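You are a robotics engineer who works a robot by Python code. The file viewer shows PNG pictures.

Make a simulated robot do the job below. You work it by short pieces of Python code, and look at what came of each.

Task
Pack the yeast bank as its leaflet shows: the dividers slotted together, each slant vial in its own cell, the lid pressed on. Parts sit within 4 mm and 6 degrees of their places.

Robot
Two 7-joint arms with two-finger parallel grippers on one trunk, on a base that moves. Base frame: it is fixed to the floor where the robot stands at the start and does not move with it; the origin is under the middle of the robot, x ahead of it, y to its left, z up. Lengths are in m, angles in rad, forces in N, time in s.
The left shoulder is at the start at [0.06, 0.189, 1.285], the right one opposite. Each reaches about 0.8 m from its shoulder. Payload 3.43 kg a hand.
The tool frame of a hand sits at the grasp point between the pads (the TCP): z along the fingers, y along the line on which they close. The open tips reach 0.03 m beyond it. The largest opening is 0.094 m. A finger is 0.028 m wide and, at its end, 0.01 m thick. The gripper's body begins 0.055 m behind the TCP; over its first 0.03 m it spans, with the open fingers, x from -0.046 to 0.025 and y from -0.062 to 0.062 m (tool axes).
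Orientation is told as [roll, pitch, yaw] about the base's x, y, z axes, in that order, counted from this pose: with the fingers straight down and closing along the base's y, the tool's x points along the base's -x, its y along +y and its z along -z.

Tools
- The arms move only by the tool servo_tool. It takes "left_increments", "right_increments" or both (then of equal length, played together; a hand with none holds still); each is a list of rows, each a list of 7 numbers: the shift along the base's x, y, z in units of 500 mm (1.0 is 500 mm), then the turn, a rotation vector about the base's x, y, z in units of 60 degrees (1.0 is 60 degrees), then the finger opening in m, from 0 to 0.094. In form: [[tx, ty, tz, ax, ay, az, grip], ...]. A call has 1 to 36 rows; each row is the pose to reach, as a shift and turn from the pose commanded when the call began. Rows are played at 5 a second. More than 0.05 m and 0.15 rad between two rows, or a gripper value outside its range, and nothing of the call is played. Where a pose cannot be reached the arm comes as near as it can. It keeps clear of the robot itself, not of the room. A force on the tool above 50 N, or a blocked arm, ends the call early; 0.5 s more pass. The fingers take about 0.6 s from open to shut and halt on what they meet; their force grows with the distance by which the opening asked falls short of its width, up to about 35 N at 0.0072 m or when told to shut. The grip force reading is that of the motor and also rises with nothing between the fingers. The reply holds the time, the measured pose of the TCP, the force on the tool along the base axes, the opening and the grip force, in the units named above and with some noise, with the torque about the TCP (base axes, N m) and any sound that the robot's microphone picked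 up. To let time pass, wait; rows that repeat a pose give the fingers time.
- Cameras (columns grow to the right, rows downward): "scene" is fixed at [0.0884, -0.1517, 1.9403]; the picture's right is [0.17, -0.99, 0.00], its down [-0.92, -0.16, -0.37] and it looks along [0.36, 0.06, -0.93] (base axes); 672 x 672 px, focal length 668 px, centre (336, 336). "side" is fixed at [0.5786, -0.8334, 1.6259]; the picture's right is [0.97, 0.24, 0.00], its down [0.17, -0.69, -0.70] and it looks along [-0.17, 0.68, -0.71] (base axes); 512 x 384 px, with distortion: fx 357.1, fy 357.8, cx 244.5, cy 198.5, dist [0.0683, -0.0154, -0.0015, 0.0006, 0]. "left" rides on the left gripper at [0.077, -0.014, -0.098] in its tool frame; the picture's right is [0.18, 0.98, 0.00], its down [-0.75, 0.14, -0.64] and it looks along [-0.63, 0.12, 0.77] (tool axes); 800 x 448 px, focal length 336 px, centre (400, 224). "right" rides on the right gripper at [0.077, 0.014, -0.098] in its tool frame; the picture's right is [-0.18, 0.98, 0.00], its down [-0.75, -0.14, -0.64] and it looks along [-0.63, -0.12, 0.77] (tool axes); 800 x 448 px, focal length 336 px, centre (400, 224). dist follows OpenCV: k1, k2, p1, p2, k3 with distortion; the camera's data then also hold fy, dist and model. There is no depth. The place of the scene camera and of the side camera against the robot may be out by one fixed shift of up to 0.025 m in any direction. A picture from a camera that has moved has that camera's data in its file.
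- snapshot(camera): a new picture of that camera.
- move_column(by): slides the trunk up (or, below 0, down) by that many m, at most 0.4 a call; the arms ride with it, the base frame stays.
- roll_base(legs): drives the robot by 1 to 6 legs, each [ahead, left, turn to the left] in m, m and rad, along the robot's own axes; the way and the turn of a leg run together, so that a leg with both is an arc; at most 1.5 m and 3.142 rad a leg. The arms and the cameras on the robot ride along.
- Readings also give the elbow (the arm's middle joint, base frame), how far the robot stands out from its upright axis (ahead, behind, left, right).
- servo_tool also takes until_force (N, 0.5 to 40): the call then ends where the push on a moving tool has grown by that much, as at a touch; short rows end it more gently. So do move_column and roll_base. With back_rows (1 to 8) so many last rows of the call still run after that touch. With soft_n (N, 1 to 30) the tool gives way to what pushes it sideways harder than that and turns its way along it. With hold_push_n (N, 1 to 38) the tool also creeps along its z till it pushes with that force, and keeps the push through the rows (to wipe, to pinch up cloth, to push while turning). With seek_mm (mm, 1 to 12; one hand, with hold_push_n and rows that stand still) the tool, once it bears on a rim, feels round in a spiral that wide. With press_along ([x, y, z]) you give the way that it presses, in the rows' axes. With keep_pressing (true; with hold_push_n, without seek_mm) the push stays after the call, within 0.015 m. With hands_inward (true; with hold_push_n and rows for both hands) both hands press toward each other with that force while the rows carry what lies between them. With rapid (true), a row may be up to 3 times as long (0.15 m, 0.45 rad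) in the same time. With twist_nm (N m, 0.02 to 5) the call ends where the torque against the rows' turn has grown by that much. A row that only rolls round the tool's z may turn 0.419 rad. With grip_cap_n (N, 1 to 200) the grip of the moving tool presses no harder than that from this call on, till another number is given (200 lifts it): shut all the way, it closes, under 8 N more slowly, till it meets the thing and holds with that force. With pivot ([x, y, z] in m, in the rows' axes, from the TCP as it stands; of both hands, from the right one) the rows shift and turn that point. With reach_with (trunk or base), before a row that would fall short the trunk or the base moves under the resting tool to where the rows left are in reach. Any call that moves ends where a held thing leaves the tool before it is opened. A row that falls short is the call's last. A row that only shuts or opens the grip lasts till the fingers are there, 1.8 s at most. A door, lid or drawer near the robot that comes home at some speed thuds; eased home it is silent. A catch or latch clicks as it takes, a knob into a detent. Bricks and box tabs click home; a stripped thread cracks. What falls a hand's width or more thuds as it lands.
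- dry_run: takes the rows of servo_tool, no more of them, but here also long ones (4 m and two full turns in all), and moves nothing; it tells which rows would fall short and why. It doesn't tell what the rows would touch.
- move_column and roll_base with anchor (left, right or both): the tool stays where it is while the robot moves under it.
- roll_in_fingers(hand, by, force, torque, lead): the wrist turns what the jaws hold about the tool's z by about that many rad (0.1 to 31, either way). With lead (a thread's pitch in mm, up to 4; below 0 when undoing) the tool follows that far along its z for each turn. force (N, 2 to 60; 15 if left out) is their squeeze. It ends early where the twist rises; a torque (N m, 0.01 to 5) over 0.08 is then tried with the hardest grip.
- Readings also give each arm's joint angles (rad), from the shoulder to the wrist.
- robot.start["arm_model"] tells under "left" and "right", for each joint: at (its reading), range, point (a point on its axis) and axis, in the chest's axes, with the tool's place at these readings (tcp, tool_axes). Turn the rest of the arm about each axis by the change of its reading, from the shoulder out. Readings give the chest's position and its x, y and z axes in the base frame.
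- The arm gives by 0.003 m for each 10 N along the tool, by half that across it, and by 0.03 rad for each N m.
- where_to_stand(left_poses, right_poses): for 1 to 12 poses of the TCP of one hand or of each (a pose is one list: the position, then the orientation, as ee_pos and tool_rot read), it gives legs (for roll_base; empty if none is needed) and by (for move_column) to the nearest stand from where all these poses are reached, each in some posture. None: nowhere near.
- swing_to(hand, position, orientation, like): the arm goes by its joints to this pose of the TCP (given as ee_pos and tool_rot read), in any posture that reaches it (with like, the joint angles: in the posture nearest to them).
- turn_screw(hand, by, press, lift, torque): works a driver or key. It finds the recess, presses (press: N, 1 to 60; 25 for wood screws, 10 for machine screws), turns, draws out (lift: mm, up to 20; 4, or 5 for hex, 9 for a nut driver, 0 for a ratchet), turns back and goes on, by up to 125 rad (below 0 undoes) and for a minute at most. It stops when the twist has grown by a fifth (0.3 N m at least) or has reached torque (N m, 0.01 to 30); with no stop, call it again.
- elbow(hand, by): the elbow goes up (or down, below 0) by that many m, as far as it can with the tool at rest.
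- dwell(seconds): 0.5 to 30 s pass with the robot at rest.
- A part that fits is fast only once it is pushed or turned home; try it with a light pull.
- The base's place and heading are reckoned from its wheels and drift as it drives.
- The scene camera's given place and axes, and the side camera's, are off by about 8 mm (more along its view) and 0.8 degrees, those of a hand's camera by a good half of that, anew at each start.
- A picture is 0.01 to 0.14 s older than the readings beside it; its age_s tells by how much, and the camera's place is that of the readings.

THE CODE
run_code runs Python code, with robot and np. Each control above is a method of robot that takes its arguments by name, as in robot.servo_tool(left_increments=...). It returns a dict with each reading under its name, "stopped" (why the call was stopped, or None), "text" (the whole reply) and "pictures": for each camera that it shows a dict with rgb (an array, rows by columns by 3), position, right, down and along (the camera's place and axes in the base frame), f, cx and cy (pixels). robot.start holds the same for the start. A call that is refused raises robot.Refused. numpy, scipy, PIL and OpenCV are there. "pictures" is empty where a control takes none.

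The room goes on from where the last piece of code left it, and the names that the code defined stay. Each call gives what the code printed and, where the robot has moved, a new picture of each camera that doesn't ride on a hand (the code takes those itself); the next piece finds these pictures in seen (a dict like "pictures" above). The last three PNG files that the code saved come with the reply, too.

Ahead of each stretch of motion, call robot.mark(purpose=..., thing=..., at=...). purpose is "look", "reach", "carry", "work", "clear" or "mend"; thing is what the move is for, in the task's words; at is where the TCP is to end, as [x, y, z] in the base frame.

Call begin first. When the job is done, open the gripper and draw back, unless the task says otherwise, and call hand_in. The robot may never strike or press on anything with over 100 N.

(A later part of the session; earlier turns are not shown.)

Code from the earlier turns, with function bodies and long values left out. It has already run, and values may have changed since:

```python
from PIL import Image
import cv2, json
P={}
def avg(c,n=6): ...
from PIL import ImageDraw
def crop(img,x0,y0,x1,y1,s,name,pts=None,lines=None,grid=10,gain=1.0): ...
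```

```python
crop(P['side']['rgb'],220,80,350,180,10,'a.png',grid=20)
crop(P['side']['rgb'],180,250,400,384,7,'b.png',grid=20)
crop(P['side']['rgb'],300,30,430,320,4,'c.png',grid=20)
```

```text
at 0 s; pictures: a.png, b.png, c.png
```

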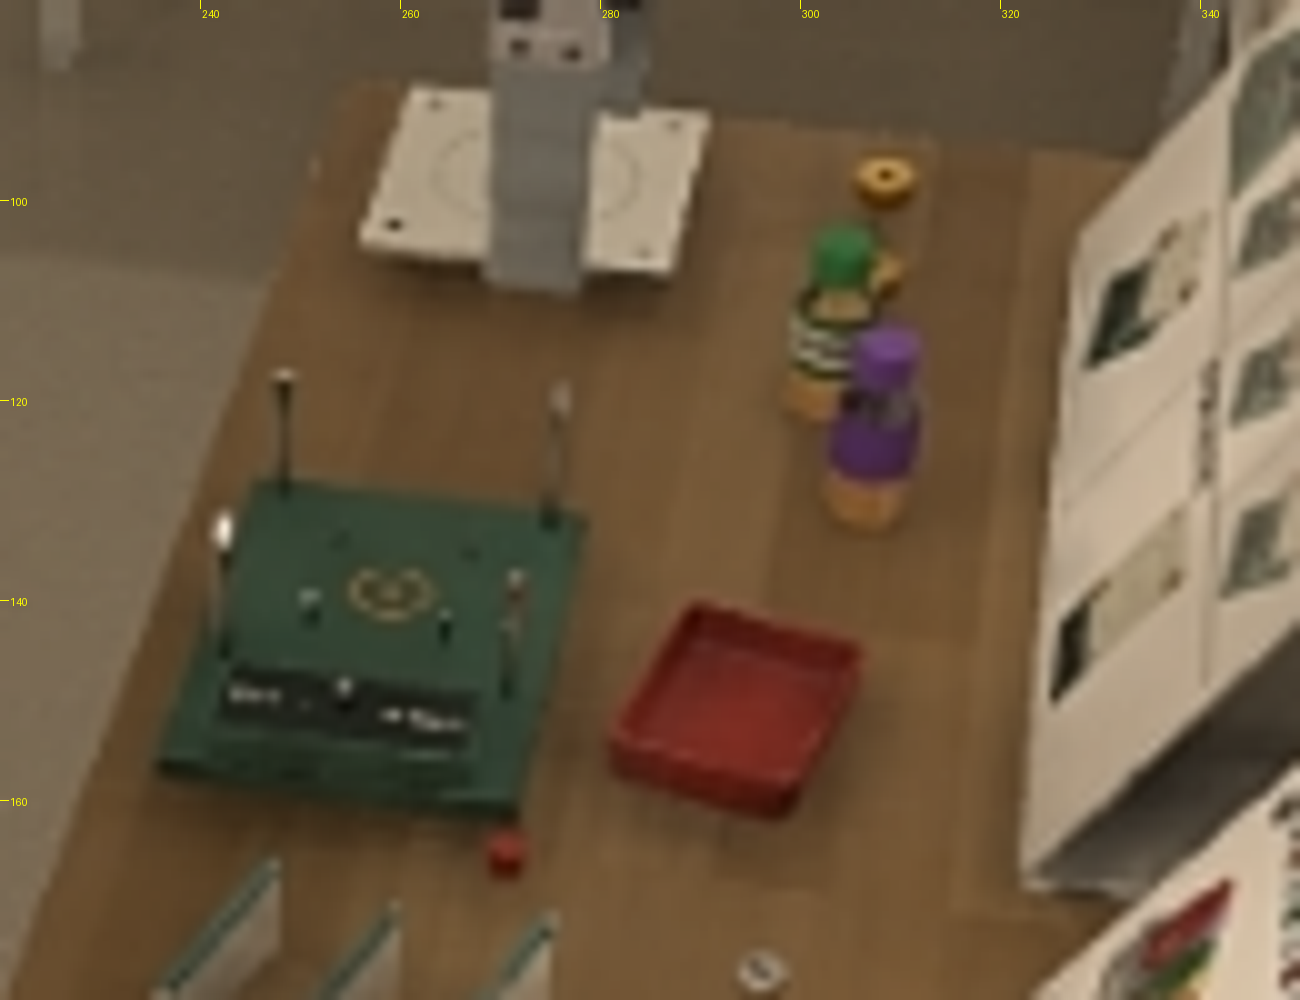

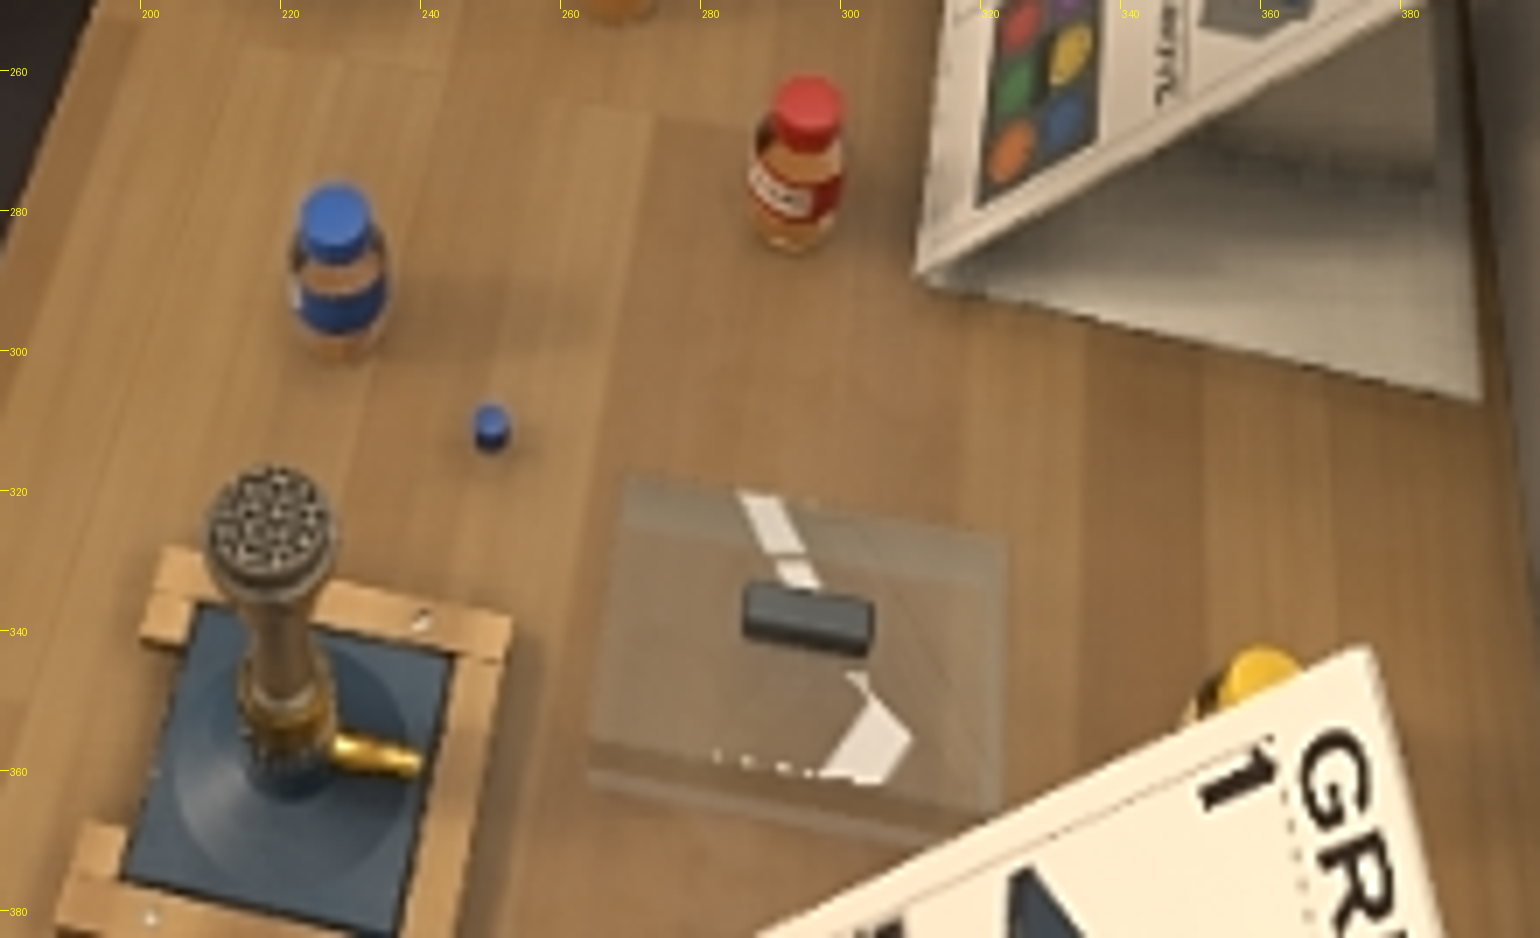

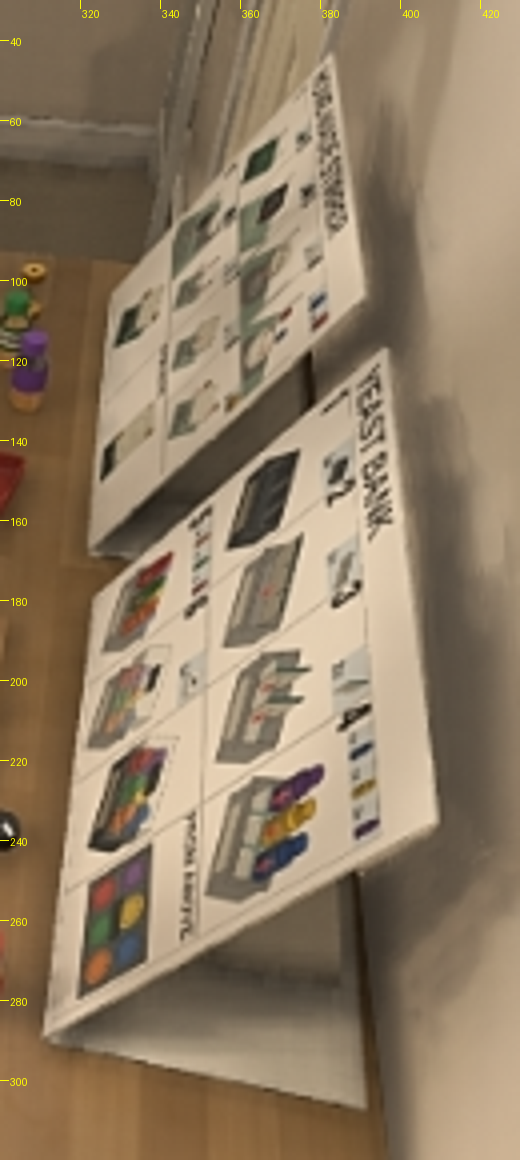

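```python
from scipy.optimize import least_squares
from scipy.spatial.transform import Rotation as Rot
CAL={c:np.zeros(6) for c in ['scene','side','left','right']}
V={}  # views
for c in P: P[c]['cam']=c; V[c+'0']=P[c]
def campose(v,cal=None):
    k=(cal or CAL)[v['cam']]
    R=np.stack([v['right'],v['down'],v['along']],1)
    U,_,Wt=np.linalg.svd(R); R=U@Wt
    return np.array(v['position'])+R@k[:3], R@Rot.from_rotvec(k[3:6]).as_matrix()
def proj(v,X,cal=None):
    p,R=campose(v,cal); q=(np.atleast_2d(X)-p)@R
    x,y=q[:,0]/q[:,2],q[:,1]/q[:,2]
    if 'dist' in v:
        k1,k2,p1,p2,k3=v['dist']; r2=x*x+y*y; g=1+k1*r2+k2*r2*r2
        x,y=x*g+2*p1*x*y+p2*(r2+2*x*x), y*g+p1*(r2+2*y*y)+2*p2*x*y
    return np.stack([v['f']*x+v['cx'],v.get('fy',v['f'])*y+v['cy']],1)
def ray(v,uv,cal=None):
    p,R=campose(v,cal)
    x,y=(uv[0]-v['cx'])/v['f'],(uv[1]-v['cy'])/v.get('fy',v['f'])
    if 'dist' in v:
        x,y=cv2.undistortPoints(np.array([[[x,y]]],float),np.eye(3),np.array(v['dist']))[0,0]
    d=R@np.array([x,y,1]); return p,d/np.linalg.norm(d)
def onz(v,uv,z):
    p,d=ray(v,uv); return p+d*(z-p[2])/d[2]
def tri(obs):
    A=np.zeros((3,3));b=np.zeros(3)
    for vn,uv in obs:
        p,d=ray(V[vn],uv); M=np.eye(3)-np.outer(d,d); A+=M;b+=M@p
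    return np.linalg.solve(A,b)
OBS={}
def add(vn,x0,y0,s,**k):
    for n,(X,Y) in k.items(): OBS.setdefault(n,{})[vn]=(x0+X/s,y0+Y/s)
add('scene0',240,270,8,t1=(294,380),t2=(497,404),t3=(702,428),t4=(906,451),bl=(208,541),br=(977,630),Ll=(177,677),Lr=(644,883))
add('scene0',0,260,6,green=(273,199),purple=(519,157),nut=(91,222),hole=(45,503),rled=(1314,651),post=(988,596),gc=(1240,648),slc=(1329,128))
add('scene0',395,235,6,yellow=(1065,112),red=(473,503),orange=(155,720),blue=(731,1039),bled=(789,909),s1=(1029,971),s2=(1031,1171),lbr=(495,460))
add('scene0',235,335,7,Ml=(180,329),Mr=(449,448),Nl=(89,487),Nr=(364,614),Bfl=(778,482),Bfr=(1263,441),Bnr=(1304,763),Bnl=(812,805))
add('scene0',245,115,5,ltl=(47,42),ltr=(1365,208))
add('left0',60,0,5,t4=(276,604),t3=(517,635),t2=(750,665),t1=(978,694),br=(277,405),bl=(1131,521),Lr=(323,24),Ll=(1018,344),Ml=(954,23),rled=(1472,224))
add('left0',370,0,4,purple=(794,781),green=(1070,744),nut=(1199,700),hole=(1385,400),post=(305,234),gc=(33,189),slc=(3,762))
add('right0',560,20,6,t4=(739,1137),t3=(954,1100),t2=(1177,1063),t1=(1407,1025),br=(550,967),bl=(1371,820),Lr=(1121,676),Mr=(1403,455),Bnr=(236,455),Bfr=(270,793),Bfl=(922,560),Bnl=(968,157))
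add('right0',370,130,6,blue=(620,337),bled=(478,428),s2=(140,246),s1=(199,445),lbr=(846,722))
add('side0',200,155,10,t1=(961,221),t2=(945,318),t3=(929,421),t4=(912,528),orange=(693,773),Ll=(752,170),Lr=(586,380),Ml=(596,157),Mr=(486,297),Nl=(476,113),Nr=(361,245),Bnl=(174,480),Bfl=(440,480),Bfr=(437,782),Bnr=(155,782),br=(818,671))
add('side0',220,80,10,green=(846,243),purple=(890,343),rled=(506,848),slc=(1022,883))
add('side0',180,250,7,blue=(335,211),red=(809,102),bled=(491,420),s1=(421,620),lbr=(915,272),yellow=(1265,678))
add('side0',300,30,4,ltl=(386,348),ltr=(439,822))
def BA(verbose=True):
    names=[n for n in OBS if len(OBS[n])>1]
    X0=np.array([tri(OBS[n].items()) for n in names]); cams=list(CAL)
    byv={}
    for i,n in enumerate(names):
        for vn,uv in OBS[n].items(): byv.setdefault(vn,[]).append((i,uv))
    def res(x):
        cal={c:x[6*i:6*i+6] for i,c in enumerate(cams)}; X=x[24:].reshape(-1,3); r=[]
        for vn,l in byv.items():
            r.append(((proj(V[vn],X[[i for i,_ in l]],cal)-np.array([u for _,u in l]))/0.4).ravel())
        for c in cams:
            sp,sr=(0.017,0.014) if c in('scene','side') else (0.003,0.006)
            r.append(cal[c][:3]/sp); r.append(cal[c][3:]/sr)
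        for grp in [['green','purple','red','orange','blue','yellow'],['t1','t2','t3','t4'],['Bfl','Bfr','Bnr','Bnl']]:
            z=X[[names.index(g) for g in grp if g in names],2]; r.append((z-z.mean())/0.0005)
        return np.concatenate(r)
    s=least_squares(res,np.concatenate([CAL[c] for c in cams]+[X0.ravel()]),loss='soft_l1',x_scale='jac')
    for i,c in enumerate(cams): CAL[c]=s.x[6*i:6*i+6].copy()
    X=dict(zip(names,s.x[24:].reshape(-1,3)))
    if verbose:
        for c in cams: print(c,np.round(CAL[c][:3]*1000,1),np.round(np.degrees(CAL[c][3:]),2))
        for n in names: print(n,np.round(X[n],4),{vn:np.round(np.linalg.norm(proj(V[vn],X[n])[0]-uv),1).item() for vn,uv in OBS[n].items()})
    return X
X=BA()
for a,b in [('Ll','Lr'),('Ml','Mr'),('Nl','Nr'),('Bfl','Bfr'),('Bnl','Bnr'),('Bfl','Bnl'),('Bfr','Bnr')]:
    d=X[a]-X[b]; print(a,b,np.linalg.norm(d),np.degrees(np.arctan2(d[1],d[0])),(X[a]+X[b])/2)
```

```text
scene [ 13.  -10.    0.1] [0.15 0.54 0.12]
side [ 7.4 16.6 -5.5] [ 0.33 -0.19 -0.07]
left [-0.2  3.1 -2.4] [-0.01 -0.01 -0.19]
right [ 0.5 -6.3  1.5] [ 0.13 -0.09 -0.06]
t1 [0.5387 0.0064 0.8672] {'scene0': 0.2, 'left0': 0.1, 'right0': 0.1, 'side0': 0.0}
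t2 [ 0.5407 -0.0385  0.867 ] {'scene0': 0.2, 'left0': 0.1, 'right0': 0.0, 'side0': 0.1}
t3 [ 0.5428 -0.0833  0.8668] {'scene0': 0.1, 'left0': 0.2, 'right0': 0.1, 'side0': 0.1}
t4 [ 0.5446 -0.1282  0.867 ] {'scene0': 0.2, 'left0': 0.2, 'right0': 0.2, 'side0': 0.1}
bl [0.5164 0.0256 0.8205] {'scene0': 0.2, 'left0': 0.1, 'right0': 0.1}
br [ 0.5242 -0.1492  0.8205] {'scene0': 0.1, 'left0': 0.1, 'right0': 0.2, 'side0': 0.3}
Ll [0.4688 0.0181 0.8637] {'scene0': 0.3, 'left0': 0.1, 'side0': 0.4}
Lr [ 0.4394 -0.0893  0.8632] {'scene0': 0.4, 'left0': 0.2, 'right0': 0.4, 'side0': 0.3}
green [0.5088 0.4087 0.8867] {'scene0': 0.1, 'left0': 0.0, 'side0': 0.1}
purple [0.5337 0.3425 0.8866] {'scene0': 0.2, 'left0': 0.2, 'side0': 0.1}
nut [0.5143 0.4907 0.831 ] {'scene0': 0.2, 'left0': 0.1}
hole [0.4227 0.4704 0.8359] {'scene0': 0.0, 'left0': 0.0}
rled [0.4425 0.0938 0.8271] {'scene0': 0.1, 'left0': 0.0, 'side0': 0.2}
post [0.4258 0.1746 0.8833] {'scene0': 0.1, 'left0': 0.1}
gc [0.4415 0.1167 0.8222] {'scene0': 0.0, 'left0': 0.0}
slc [0.6154 0.1314 0.8157] {'scene0': 0.2, 'left0': 0.2, 'side0': 0.1}
yellow [ 0.7415 -0.4948  0.8867] {'scene0': 0.3, 'side0': 0.3}
red [ 0.5856 -0.3316  0.8865] {'scene0': 0.1, 'side0': 0.2}
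orange [ 0.5042 -0.2491  0.8867] {'scene0': 0.1, 'side0': 0.1}
blue [ 0.4383 -0.415   0.8866] {'scene0': 0.2, 'right0': 0.2, 'side0': 0.2}
bled [ 0.4999 -0.4436  0.827 ] {'scene0': 0.2, 'right0': 0.1, 'side0': 0.2}
s1 [ 0.4936 -0.514   0.8247] {'scene0': 0.2, 'right0': 0.2, 'side0': 0.2}
s2 [ 0.4338 -0.5168  0.825 ] {'scene0': 0.1, 'right0': 0.1}
lbr [ 0.6324 -0.3477  0.8179] {'scene0': 0.1, 'right0': 0.3, 'side0': 0.5}
Ml [0.4203 0.0111 0.8632] {'scene0': 0.4, 'left0': 0.1, 'side0': 0.4}
Mr [ 0.4009 -0.0588  0.8634] {'scene0': 0.2, 'right0': 0.1, 'side0': 0.3}
Nl [0.3774 0.0238 0.8639] {'scene0': 0.0, 'side0': 0.0}
Nr [ 0.3578 -0.0467  0.8637] {'scene0': 0.0, 'side0': 0.0}
Bfl [ 0.4059 -0.138   0.8636] {'scene0': 0.0, 'right0': 0.1, 'side0': 0.6}
Bfr [ 0.4344 -0.2503  0.8638] {'scene0': 0.7, 'right0': 0.3, 'side0': 0.1}
Bnr [ 0.3603 -0.2698  0.8638] {'scene0': 0.6, 'right0': 0.2, 'side0': 0.2}
Bnl [ 0.3313 -0.1582  0.8637] {'scene0': 0.5, 'right0': 0.3, 'side0': 0.2}
ltl [0.7784 0.0749 1.076 ] {'scene0': 0.0, 'side0': 0.1}
ltr [ 0.7869 -0.345   1.0756] {'scene0': 0.2, 'side0': 0.2}
Ll Lr 0.11133602251586001 74.68091458771717 [ 0.45406565 -0.03561072  0.86346153]
Ml Mr 0.0726037802418649 74.47740414707118 [ 0.41063188 -0.02386492  0.86330407]
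Nl Nr 0.07316413527475886 74.51047976043783 [ 0.36758379 -0.01147344  0.86382473]
Bfl Bfr 0.11591896254702695 104.24880486058915 [ 0.4201444  -0.19414201  0.86366698]
Bnl Bnr 0.11533704668548558 104.56076397858939 [ 0.34578251 -0.21403046  0.86374478]
Bfl Bnl 0.0772938560014567 15.186895483438255 [ 0.36858147 -0.14808992  0.86363959]
Bfr Bnr 0.0766584846663236 14.758483224548364 [ 0.39734544 -0.26008256  0.86377217]
at 0 s; pictures: none, as the robot has not moved
```

```python
for i in range(4):
    r=robot.snapshot(camera='left'); p=r['pictures']['left']; print([k for k in r][:8],p['position'],p['along'],r.get('left_ee_pos'),r.get('left_tool_rot'),r.get('time_s'))
D=np.radians
L=[[0.534,0.3425,0.903,0,0,0],[0.509,0.409,0.903,0,0,0],[0.392,-0.16,0.905,0,0,D(-75)],[0.364,-0.209,0.905,0,0,D(-75)],[0.364,-0.209,1.0,0,0,D(-75)]]
Rr=[[0.7415,-0.495,0.903,0,0,0],[0.7415,-0.495,1.0,0,0,0],[0.61,-0.49,0.89,0,0,0],[0.438,-0.415,0.903,0,0,0],[0.383,-0.204,0.92,0,0,D(104)],[0.374,-0.247,0.905,0,0,D(104)],[0.374,-0.247,1.0,0,0,D(104)]]
print(robot.where_to_stand(left_poses=L,right_poses=Rr))
print(robot.where_to_stand(left_poses=[[0.454,-0.036,0.875,0,0,D(74.6)],[0.383,-0.204,0.875,0,0,D(104.5)],[0.383,-0.204,0.95,0,0,D(104.5)],[0.39,-0.24,0.875,0,0,D(14.5)]]))
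crop(P['left']['rgb'],100,100,700,400,3,'a.png',grid=20,gain=1.3)
crop(P['side']['rgb'],230,0,320,120,10,'b.png',grid=20,gain=1.3)
```

```text
['stopped', 'text', 'taken', 'pictures'] [0.3594 0.1225 1.1827] [ 0.6309  0.1204 -0.7665] None None None
['stopped', 'text', 'taken', 'pictures'] [0.3594 0.1225 1.1827] [ 0.6309  0.1204 -0.7665] None None None
['stopped', 'text', 'taken', 'pictures'] [0.3594 0.1225 1.1827] [ 0.6309  0.1204 -0.7665] None None None
['stopped', 'text', 'taken', 'pictures'] [0.3594 0.1225 1.1827] [ 0.6309  0.1204 -0.7665] None None None
{'stopped': None, 'text': 'legs: None\nby: None', 'legs': None, 'by': None, 'pictures': {}}
{'stopped': None, 'text': 'legs: [[0.075, -0.075, 0.0]]\nby: 0.0', 'legs': [[0.075, -0.075, 0.0]], 'by': 0.0, 'pictures': {}}
at 0 s; pictures: scene, side, a.png, b.png
```

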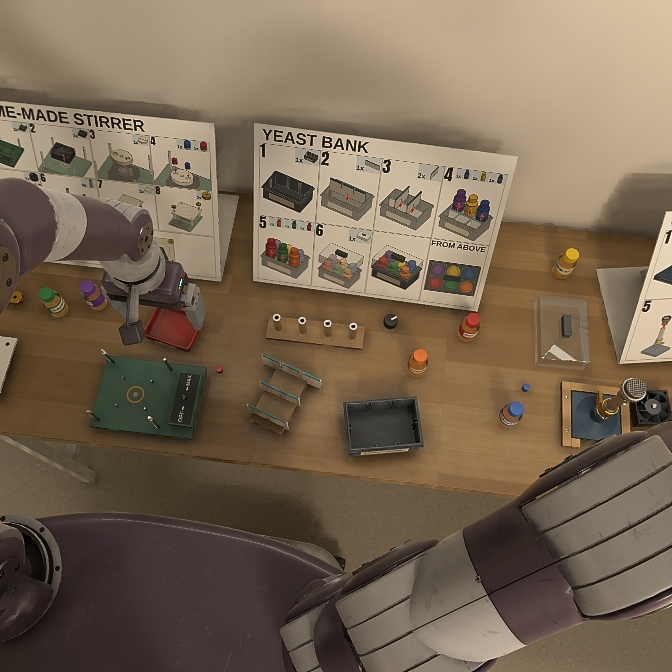

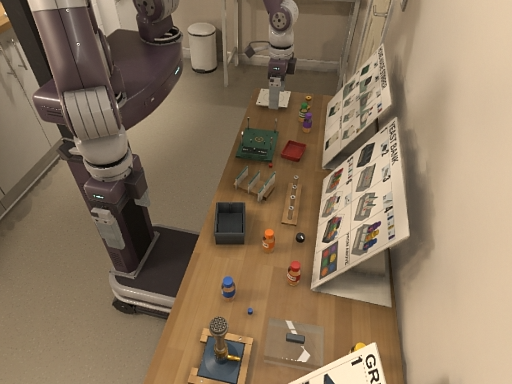

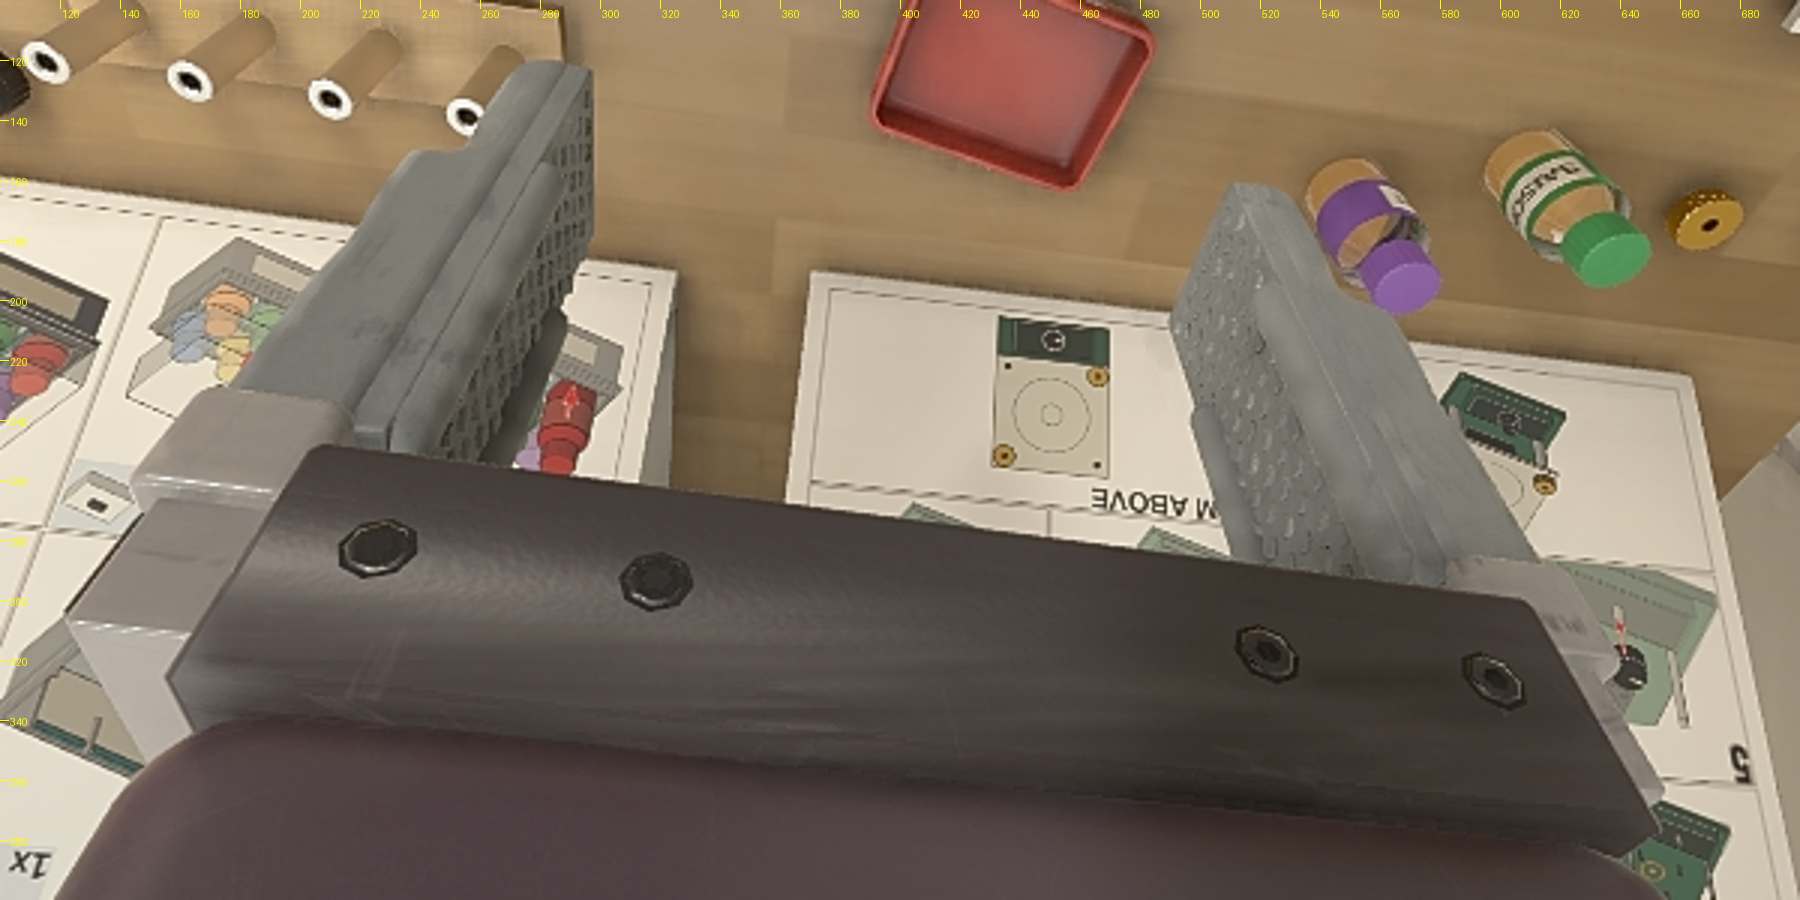

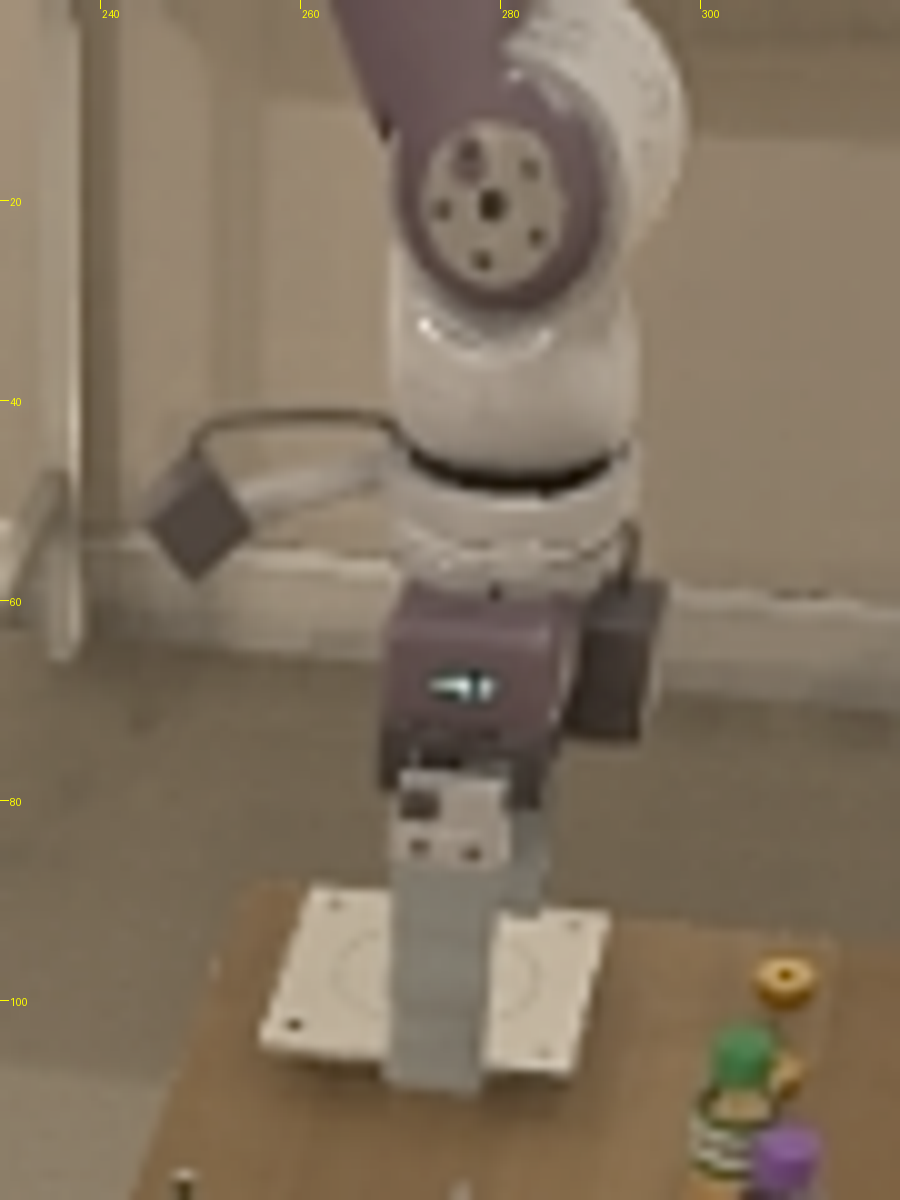

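```python
R0=np.diag([-1.,1,-1])
def rpy(r): return Rot.from_euler('xyz',r)
CMD={h:[np.array(robot.start[h+'_ee_pos'],float),Rot.identity(),0.094] for h in ['left','right']}
LAST=dict(robot.start)
def row(h,p,R,g):
    p0,Rc,_=CMD[h]
    return list((np.array(p)-p0)/0.5)+list((R*Rc.inv()).as_rotvec()/D(60))+[float(g)]
def Y(deg): return Rot.from_euler('z',deg,degrees=True)
def dry(h,wps):
    r=robot.dry_run(**{h+'_increments':[row(h,w[0],w[1] if isinstance(w[1],Rot) else Y(w[1]),0.03) for w in wps]}); print(h,r['text'])
for h in ['left','right']:
    dry(h,[([0.454,-0.036,0.98],74.6),([0.454,-0.036,0.875],74.6),([0.454,-0.036,0.95],74.6),([0.383,-0.204,0.95],104.5),([0.383,-0.204,0.875],104.5),([0.383,-0.204,0.95],104.5),([0.367,-0.011,0.875],74.6),([0.39,-0.22,0.95],14.5),([0.39,-0.22,0.875],14.5)])
crop(P['right']['rgb'],100,100,700,400,3,'a.png',grid=20,gain=1.3)
```

```text
left every row is in reach
right every row is in reach
at 0 s; pictures: scene, side, a.png
```

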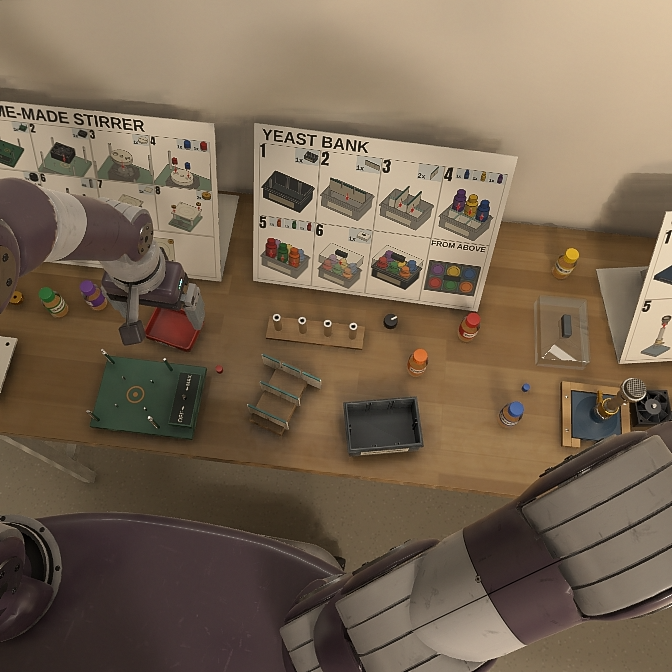

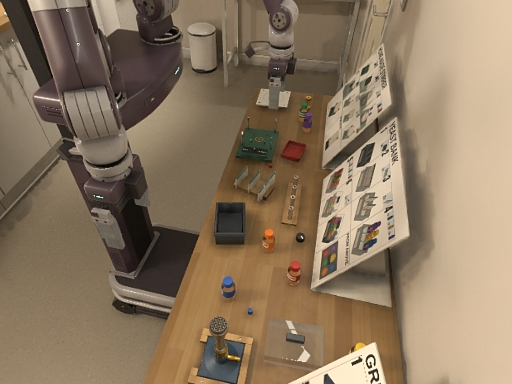

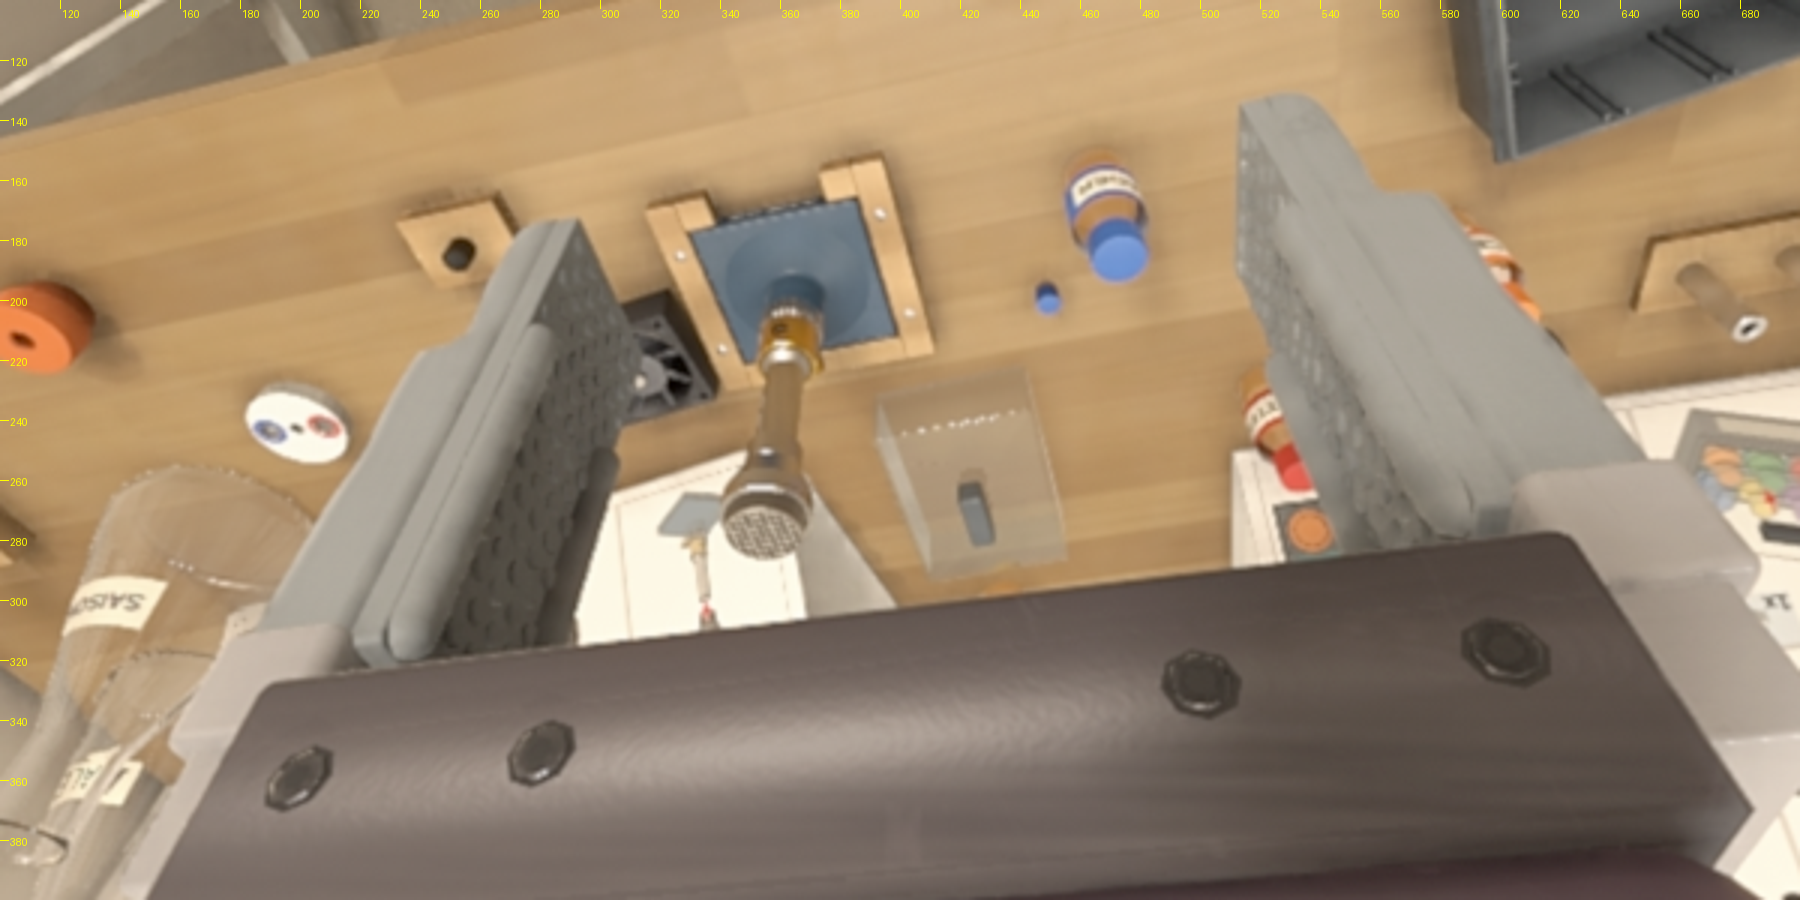

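```python
NOM={}
for h in ['left','right']:
    Rt=rpy(robot.start[h+'_tool_rot']).as_matrix()@R0; v=P[h]
    NOM[h]=dict(cam=h,position=Rt.T@(v['position']-np.array(robot.start[h+'_ee_pos'])),right=Rt.T@v['right'],down=Rt.T@v['down'],along=Rt.T@v['along'],f=v['f'],cx=400.,cy=224.)
    print(NOM[h])
GO={'left':dict(nm=(593,70),fm=(594,245),np_=(1232,184),fp=(1170,326),a=(378,548),b=(656,581),c=(1267,654),d=(1494,680)),
    'right':dict(nm=(578,219),np_=(1240,105),fp=(1237,271),a=(298,778),b=(541,752),c=(1201,683),d=(1505,651))}
def gpts(g):
    hw,sx,sz,y1,y2,zt,yo=g
    return dict(nm=[hw,-yo,zt],fm=[-hw,-yo,zt],np_=[hw,yo,zt],fp=[-hw,yo,zt],a=[sx,-y1,sz],b=[sx,-y2,sz],c=[sx,y2,sz],d=[sx,y1,sz])
G=np.array([0.012,0.02,-0.06,0.04,0.02,0.03,0.047])
VOFF={}
def BA(verbose=True,groups=[['green','purple','red','orange','blue','yellow'],['t1','t2','t3','t4'],['Bfl','Bfr','Bnr','Bnl']]):
    global G
    names=[n for n in OBS if len(OBS[n])>1]
    X0=np.array([tri(OBS[n].items()) for n in names]); cams=list(CAL)
    byv={}
    for i,n in enumerate(names):
        for vn,uv in OBS[n].items(): byv.setdefault(vn,[]).append((i,uv))
    hv=[vn for vn in byv if V[vn]['cam'] in('left','right')]; o=31+6*len(hv)
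    def res(x):
        cal={c:x[6*i:6*i+6] for i,c in enumerate(cams)}; g=x[24:31]; X=x[o:].reshape(-1,3); r=[]
        off=dict(zip(hv,x[31:o].reshape(-1,6)))
        for vn,l in byv.items():
            c=V[vn]['cam']; v=dict(V[vn]); v['off']=off.get(vn,0)
            r.append(((proj(v,X[[i for i,_ in l]],cal)-np.array([u for _,u in l]))/0.35).ravel())
        for vn in hv: r.append(off[vn]/np.array([.0003]*3+[.001]*3))
        gp=gpts(g)
        for h in GO:
            r.append(((proj(NOM[h],np.array([gp[k] for k in GO[h]]),cal)-(100+np.array(list(GO[h].values()))/3))/1.0).ravel())
        r.append([(g[5]-0.03)/0.001,(g[6]-0.047)/0.0005])
        for c in cams:
            sp,sr=(0.017,0.014) if c in('scene','side') else (0.004,0.006)
            r.append(cal[c][:3]/sp); r.append(cal[c][3:]/sr)
        for grp in groups:
            z=X[[names.index(g) for g in grp if g in names],2]; r.append((z-z.mean())/0.0005)
        return np.concatenate(r)
    s=least_squares(res,np.concatenate([CAL[c] for c in cams]+[G,np.zeros(6*len(hv)),X0.ravel()]),loss='soft_l1',x_scale='jac')
    for i,c in enumerate(cams): CAL[c]=s.x[6*i:6*i+6].copy()
    G=s.x[24:31].copy()
    for vn,of in zip(hv,s.x[31:o].reshape(-1,6)): V[vn]['off']=of
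    X=dict(zip(names,s.x[o:].reshape(-1,3)))
    for c in cams: print(c,np.round(CAL[c][:3]*1000,1),np.round(np.degrees(CAL[c][3:]),2))
    for vn in hv: print(vn,np.round(V[vn]['off']*1000,1))
    print('G',np.round(G*1000,1)); gp=gpts(G)
    for h in GO: print(np.round(np.linalg.norm(proj(NOM[h],np.array([gp[k] for k in GO[h]]))-(100+np.array(list(GO[h].values()))/3),axis=1),1))
    if verbose:
        for n in names: print(n,np.round(X[n],4),' '.join(f"{vn}:{np.linalg.norm(proj(V[vn],X[n])[0]-uv):.1f}" for vn,uv in OBS[n].items()))
    return X
def campose(v,cal=None):
    k=(cal or CAL)[v['cam']]+v.get('off',0)
    R=np.stack([v['right'],v['down'],v['along']],1)
    U,_,Wt=np.linalg.svd(R); R=U@Wt
    return np.array(v['position'])+R@k[:3], R@Rot.from_rotvec(k[3:6]).as_matrix()
X=BA()
```

```text
{'cam': 'left', 'position': array([ 0.07748712, -0.01408357, -0.09853466]), 'right': array([ 1.83578917e-01,  9.83026179e-01, -3.51489611e-04]), 'down': array([-0.75460405,  0.1407187 , -0.64088797]), 'along': array([-0.63001247,  0.11796136,  0.76760838]), 'f': 335.6, 'cx': 400.0, 'cy': 224.0}
{'cam': 'right', 'position': array([ 0.07551402,  0.01492301, -0.09919489]), 'right': array([-1.85615514e-01,  9.82588315e-01, -1.20441447e-04]), 'down': array([-0.75380325, -0.14246283, -0.64154033]), 'along': array([-0.63028537, -0.11890505,  0.76713382]), 'f': 335.6, 'cx': 400.0, 'cy': 224.0}
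scene [ 14.1 -10.4  -2.7] [0.09 0.58 0.13]
side [ 7.3 17.6 -9. ] [ 0.35 -0.26  0.01]
left [-1.1  2.2 -4.1] [-0.09 -0.09 -0.2 ]
right [-2.1 -4.3  0. ] [ 0.34 -0.13 -0.06]
left0 [-0.   0.1 -0.  -0.1  0.1 -0.1]
right0 [ 0.  -0.1 -0.   0.1  0.1 -0.2]
G [ 13.6  23.  -61.2  39.   21.4  30.1  46.9]
[0.7 2.6 0.3 0.7 0.  0.1 0.3 0.1]
[0.7 0.1 0.7 0.5 0.1 0.2 0.5]
t1 [0.5379 0.0045 0.8677] scene0:0.2 left0:0.1 right0:0.1 side0:0.0
t2 [ 0.54   -0.0405  0.8676] scene0:0.2 left0:0.1 right0:0.0 side0:0.1
t3 [ 0.542  -0.0854  0.8674] scene0:0.1 left0:0.1 right0:0.1 side0:0.1
t4 [ 0.5439 -0.1304  0.8676] scene0:0.2 left0:0.2 right0:0.2 side0:0.0
bl [0.5155 0.0238 0.8211] scene0:0.3 left0:0.1 right0:0.1
br [ 0.5233 -0.1513  0.8211] scene0:0.2 left0:0.2 right0:0.2 side0:0.3
Ll [0.4679 0.0163 0.8643] scene0:0.3 left0:0.1 side0:0.4
Lr [ 0.4384 -0.0912  0.8639] scene0:0.4 left0:0.1 right0:0.2 side0:0.3
green [0.508  0.4073 0.8873] scene0:0.1 left0:0.1 side0:0.1
purple [0.5329 0.3411 0.8872] scene0:0.2 left0:0.2 side0:0.1
nut [0.5138 0.4897 0.831 ] scene0:0.3 left0:0.1
hole [0.422  0.4696 0.8357] scene0:0.0 left0:0.0
rled [0.4416 0.0921 0.8276] scene0:0.1 left0:0.0 side0:0.3
post [0.4249 0.173  0.884 ] scene0:0.2 left0:0.1
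gc [0.4407 0.115  0.8224] scene0:0.0 left0:0.0
slc [0.6148 0.1297 0.8163] scene0:0.3 left0:0.3 side0:0.1
yellow [ 0.741  -0.4976  0.8874] scene0:0.3 side0:0.3
red [ 0.5849 -0.334   0.8871] scene0:0.1 side0:0.2
orange [ 0.5034 -0.2513  0.8873] scene0:0.1 side0:0.1
blue [ 0.4375 -0.4175  0.8873] scene0:0.1 right0:0.1 side0:0.2
bled [ 0.4989 -0.4462  0.8276] scene0:0.1 right0:0.1 side0:0.1
s1 [ 0.4927 -0.5167  0.8252] scene0:0.1 right0:0.2 side0:0.1
s2 [ 0.4328 -0.5196  0.8256] scene0:0.1 right0:0.1
lbr [ 0.6318 -0.3502  0.8179] scene0:0.1 right0:0.3 side0:0.6
Ml [0.4194 0.0094 0.8637] scene0:0.4 left0:0.1 side0:0.4
Mr [ 0.3999 -0.0608  0.8645] scene0:0.1 right0:0.1 side0:0.4
Nl [0.3763 0.022  0.8647] scene0:0.0 side0:0.0
Nr [ 0.3567 -0.0486  0.8646] scene0:0.0 side0:0.0
Bfl [ 0.4049 -0.14    0.8646] scene0:0.0 right0:0.1 side0:0.6
Bfr [ 0.4334 -0.2526  0.8647] scene0:0.6 right0:0.3 side0:0.1
Bnr [ 0.3593 -0.2721  0.8648] scene0:0.7 right0:0.2 side0:0.1
Bnl [ 0.3302 -0.1602  0.8647] scene0:0.5 right0:0.3 side0:0.3
ltl [0.7784 0.0732 1.0764] scene0:0.0 side0:0.1
ltr [ 0.7868 -0.3474  1.0761] scene0:0.2 side0:0.2
at 0 s; pictures: none, as the robot has not moved
```

```python
for h,s in [('left',1),('right',-1)]:
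    NOM[h].update(position=np.array([0.0768,-0.0144*s,-0.0983]),right=np.array([0.1846*s,0.9828,0]),down=np.array([-0.7542,0.1416*s,-0.6412]),along=np.array([-0.6301,0.1184*s,0.7674]))
X=BA(False)
Z0={c:np.zeros(6) for c in CAL}
def toolpose(v):
    vv={k:x for k,x in v.items() if k!='off'}
    p,R=campose(vv,Z0); pn,Rn=campose(NOM[v['cam']],Z0)
    Rt=R@Rn.T; return p-Rt@pn,Rt
def tp(v):
    p,Rt=toolpose(v); return np.round(p,4),np.round(Rot.from_matrix(Rt@R0).as_euler('xyz',degrees=True),2)
for h in ['left','right']: print(tp(P[h])); CMD[h][0]=toolpose(P[h])[0]
def path(h,wps,vmax=0.04,wmax=0.135,blend=0.04,n=None):
    p0,Rc,g0=CMD[h]
    Q=[np.r_[p0,Rc.as_euler('xyz'),g0]]
    for p,R,g in wps:
        e=R.as_euler('xyz') if isinstance(R,Rot) else np.array([0,0,D(R)])
        Q.append(np.r_[p,e,Q[-1][6] if g is None else g])
    pts=[Q[0]]
    for i in range(1,len(Q)-1):
        la,lb=np.linalg.norm((Q[i]-Q[i-1])[:3]),np.linalg.norm((Q[i+1]-Q[i])[:3])
        bl=blend[i-1] if hasattr(blend,'__len__') else blend
        a=Q[i]+(Q[i-1]-Q[i])*min(.5,bl/max(la,1e-6)); b=Q[i]+(Q[i+1]-Q[i])*min(.5,bl/max(lb,1e-6))
        for t in np.linspace(0,1,15): pts.append((1-t)**2*a+2*t*(1-t)*Q[i]+t*t*b)
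    pts.append(Q[-1]); pts=np.array(pts); d=np.diff(pts,axis=0)
    c=np.maximum(np.maximum(np.linalg.norm(d[:,:3],axis=1)/vmax,np.linalg.norm(d[:,3:6],axis=1)/wmax),1e-6)
    S=np.r_[0,np.cumsum(c)]
    N=n or int(np.ceil(S[-1]+2))
    w=np.minimum(1,np.minimum(np.arange(1,N+1),np.arange(N,0,-1))/3); s=np.cumsum(w)/w.sum()*S[-1]
    q=np.stack([np.interp(s,S,pts[:,j]) for j in range(7)],1)
    return [(x[:3],rpy(x[3:6]),float(np.clip(x[6],0,0.094))) for x in q]
def show(r,h):
    print(h,'t',r['time_s'],'stop',r['stopped'],'pos',r[h+'_ee_pos'],'rot',np.round(np.degrees(r[h+'_tool_rot']),1),'F',r[h+'_contact_force'],'T',r[h+'_torque'],'w',r[h+'_gripper_width'],'gf',r[h+'_finger_force'])
    ex=[l for l in r['text'].split('\n') if not l.startswith(('left_','right_','time_s','trunk','robot x','stands','chest'))]
    if ex: print('   ',ex)
def play(seq,**kw):
    global LAST
    a={h+'_increments':[row(h,*x) for x in s] for h,s in seq.items()}
    r=robot.servo_tool(**a,**kw); LAST=r
    for h,s in seq.items():
        CMD[h]=[np.array(s[-1][0],float),s[-1][1],s[-1][2]]
        if r['stopped'] or 'hold_push_n' in kw: CMD[h][0]=np.array(r[h+'_ee_pos'],float)
        show(r,h)
    return r
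def go(h,wps,vmax=0.04,blend=0.04,tail=[],**kw):
    s=path(h,wps,vmax=vmax,blend=blend)
    s+=[(s[-1][0],s[-1][1],g) for g in tail]
    return play({h:s},**kw)
def snap(c,name,n=4):
    v=avg(c,n); v['cam']=c; V[name]=v
    if c in NOM: print(name,'tool',*tp(v))
    return v
c=(X['Ll']+X['Lr'])/2; print(c)
robot.mark(purpose='reach',thing='long divider',at=[c[0],c[1],0.878])
r=go('left',[([c[0],c[1],0.935],74.6,0.026)])
print(r['text'])
v=snap('left','l1'); crop(v['rgb'],0,0,800,448,2,'a.png',grid=50)
```

```text
scene [ 13.8 -11.7  -2.2] [0.03 0.56 0.05]
side [ 8.9 16.8 -8.1] [ 0.36 -0.35 -0.01]
left [-0.8  2.  -4.6] [-0.08 -0.05 -0.25]
right [-1.5 -2.5  0.1] [ 0.47 -0.08 -0.12]
left0 [-0.   0.1  0.  -0.2  0.1 -0.3]
right0 [ 0.  -0.1 -0.   0.3  0.1 -0.4]
G [ 13.6  22.9 -61.3  38.9  21.4  30.1  46.9]
[0.3 3.3 0.4 0.6 0.3 0.3 0.1 0.4]
[0.7 0.4 1.  0.7 0.3 0.3 0.6]
(array([0.4363, 0.1372, 1.0845]), array([ 0.24, -0.04, -0.12]))
(array([ 0.2747, -0.4773,  1.1454]), array([ 0.12,  0.03, -0.12]))
[ 0.45272701 -0.03696648  0.86484415]
left t 3.8 stop None pos [0.4524, -0.0364, 0.9367] rot [ 0.3 -0.2 74.5] F [0.4, 0.0, 0.0] T [-0.01, -0.02, -0.01] w 0.0251 gf 0.0
    ["left joints allow a turn about the tool's z of: [4.712, -1.047]"]
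time_s: 3.8
left_ee_pos: [0.4524, -0.0364, 0.9367]
left_tool_rot: [0.006, -0.004, 1.3]
left_contact_force: [0.4, 0.0, 0.0]
left_torque: [-0.01, -0.02, -0.01]
left_gripper_width: 0.0251
left_finger_force: 0.0
left_joint angles: [-0.52, 1.011, 0.361, 1.292, -0.002, 0.482, 1.822]
left_elbow: [0.3183, 0.0413, 1.3697]
right_ee_pos: [0.2734, -0.4782, 1.1443]
right_tool_rot: [0.002, 0.001, -0.001]
right_contact_force: [-0.7, 0.3, 0.6]
right_torque: [0.0, -0.02, 0.02]
right_gripper_width: 0.0941
right_finger_force: 0.0
right_joint angles: [0.935, 0.3, 0.312, 1.883, 0.0, 0.646, -0.935]
right_elbow: [0.1575, -0.3233, 1.5449]
left joints allow a turn about the tool's z of: [4.712, -1.047]
trunk travel left (down, up): [-0.857, 0.133]
robot x, y, heading: [-0.0001, -0.0001, 0.002]
stands out: [0.508, 0.23, 0.276, 0.54]
chest position: [0.002, -0.0016, 1.2853]
chest axes: [[1.0, 0.0, -0.0015], [0.0, 1.0, 0.0016], [0.0015, -0.0016, 1.0]]
l1 tool [ 0.4528 -0.0362  0.9378] [ 0.34 -0.26 74.42]
at 4 s; pictures: scene, side, a.png
```

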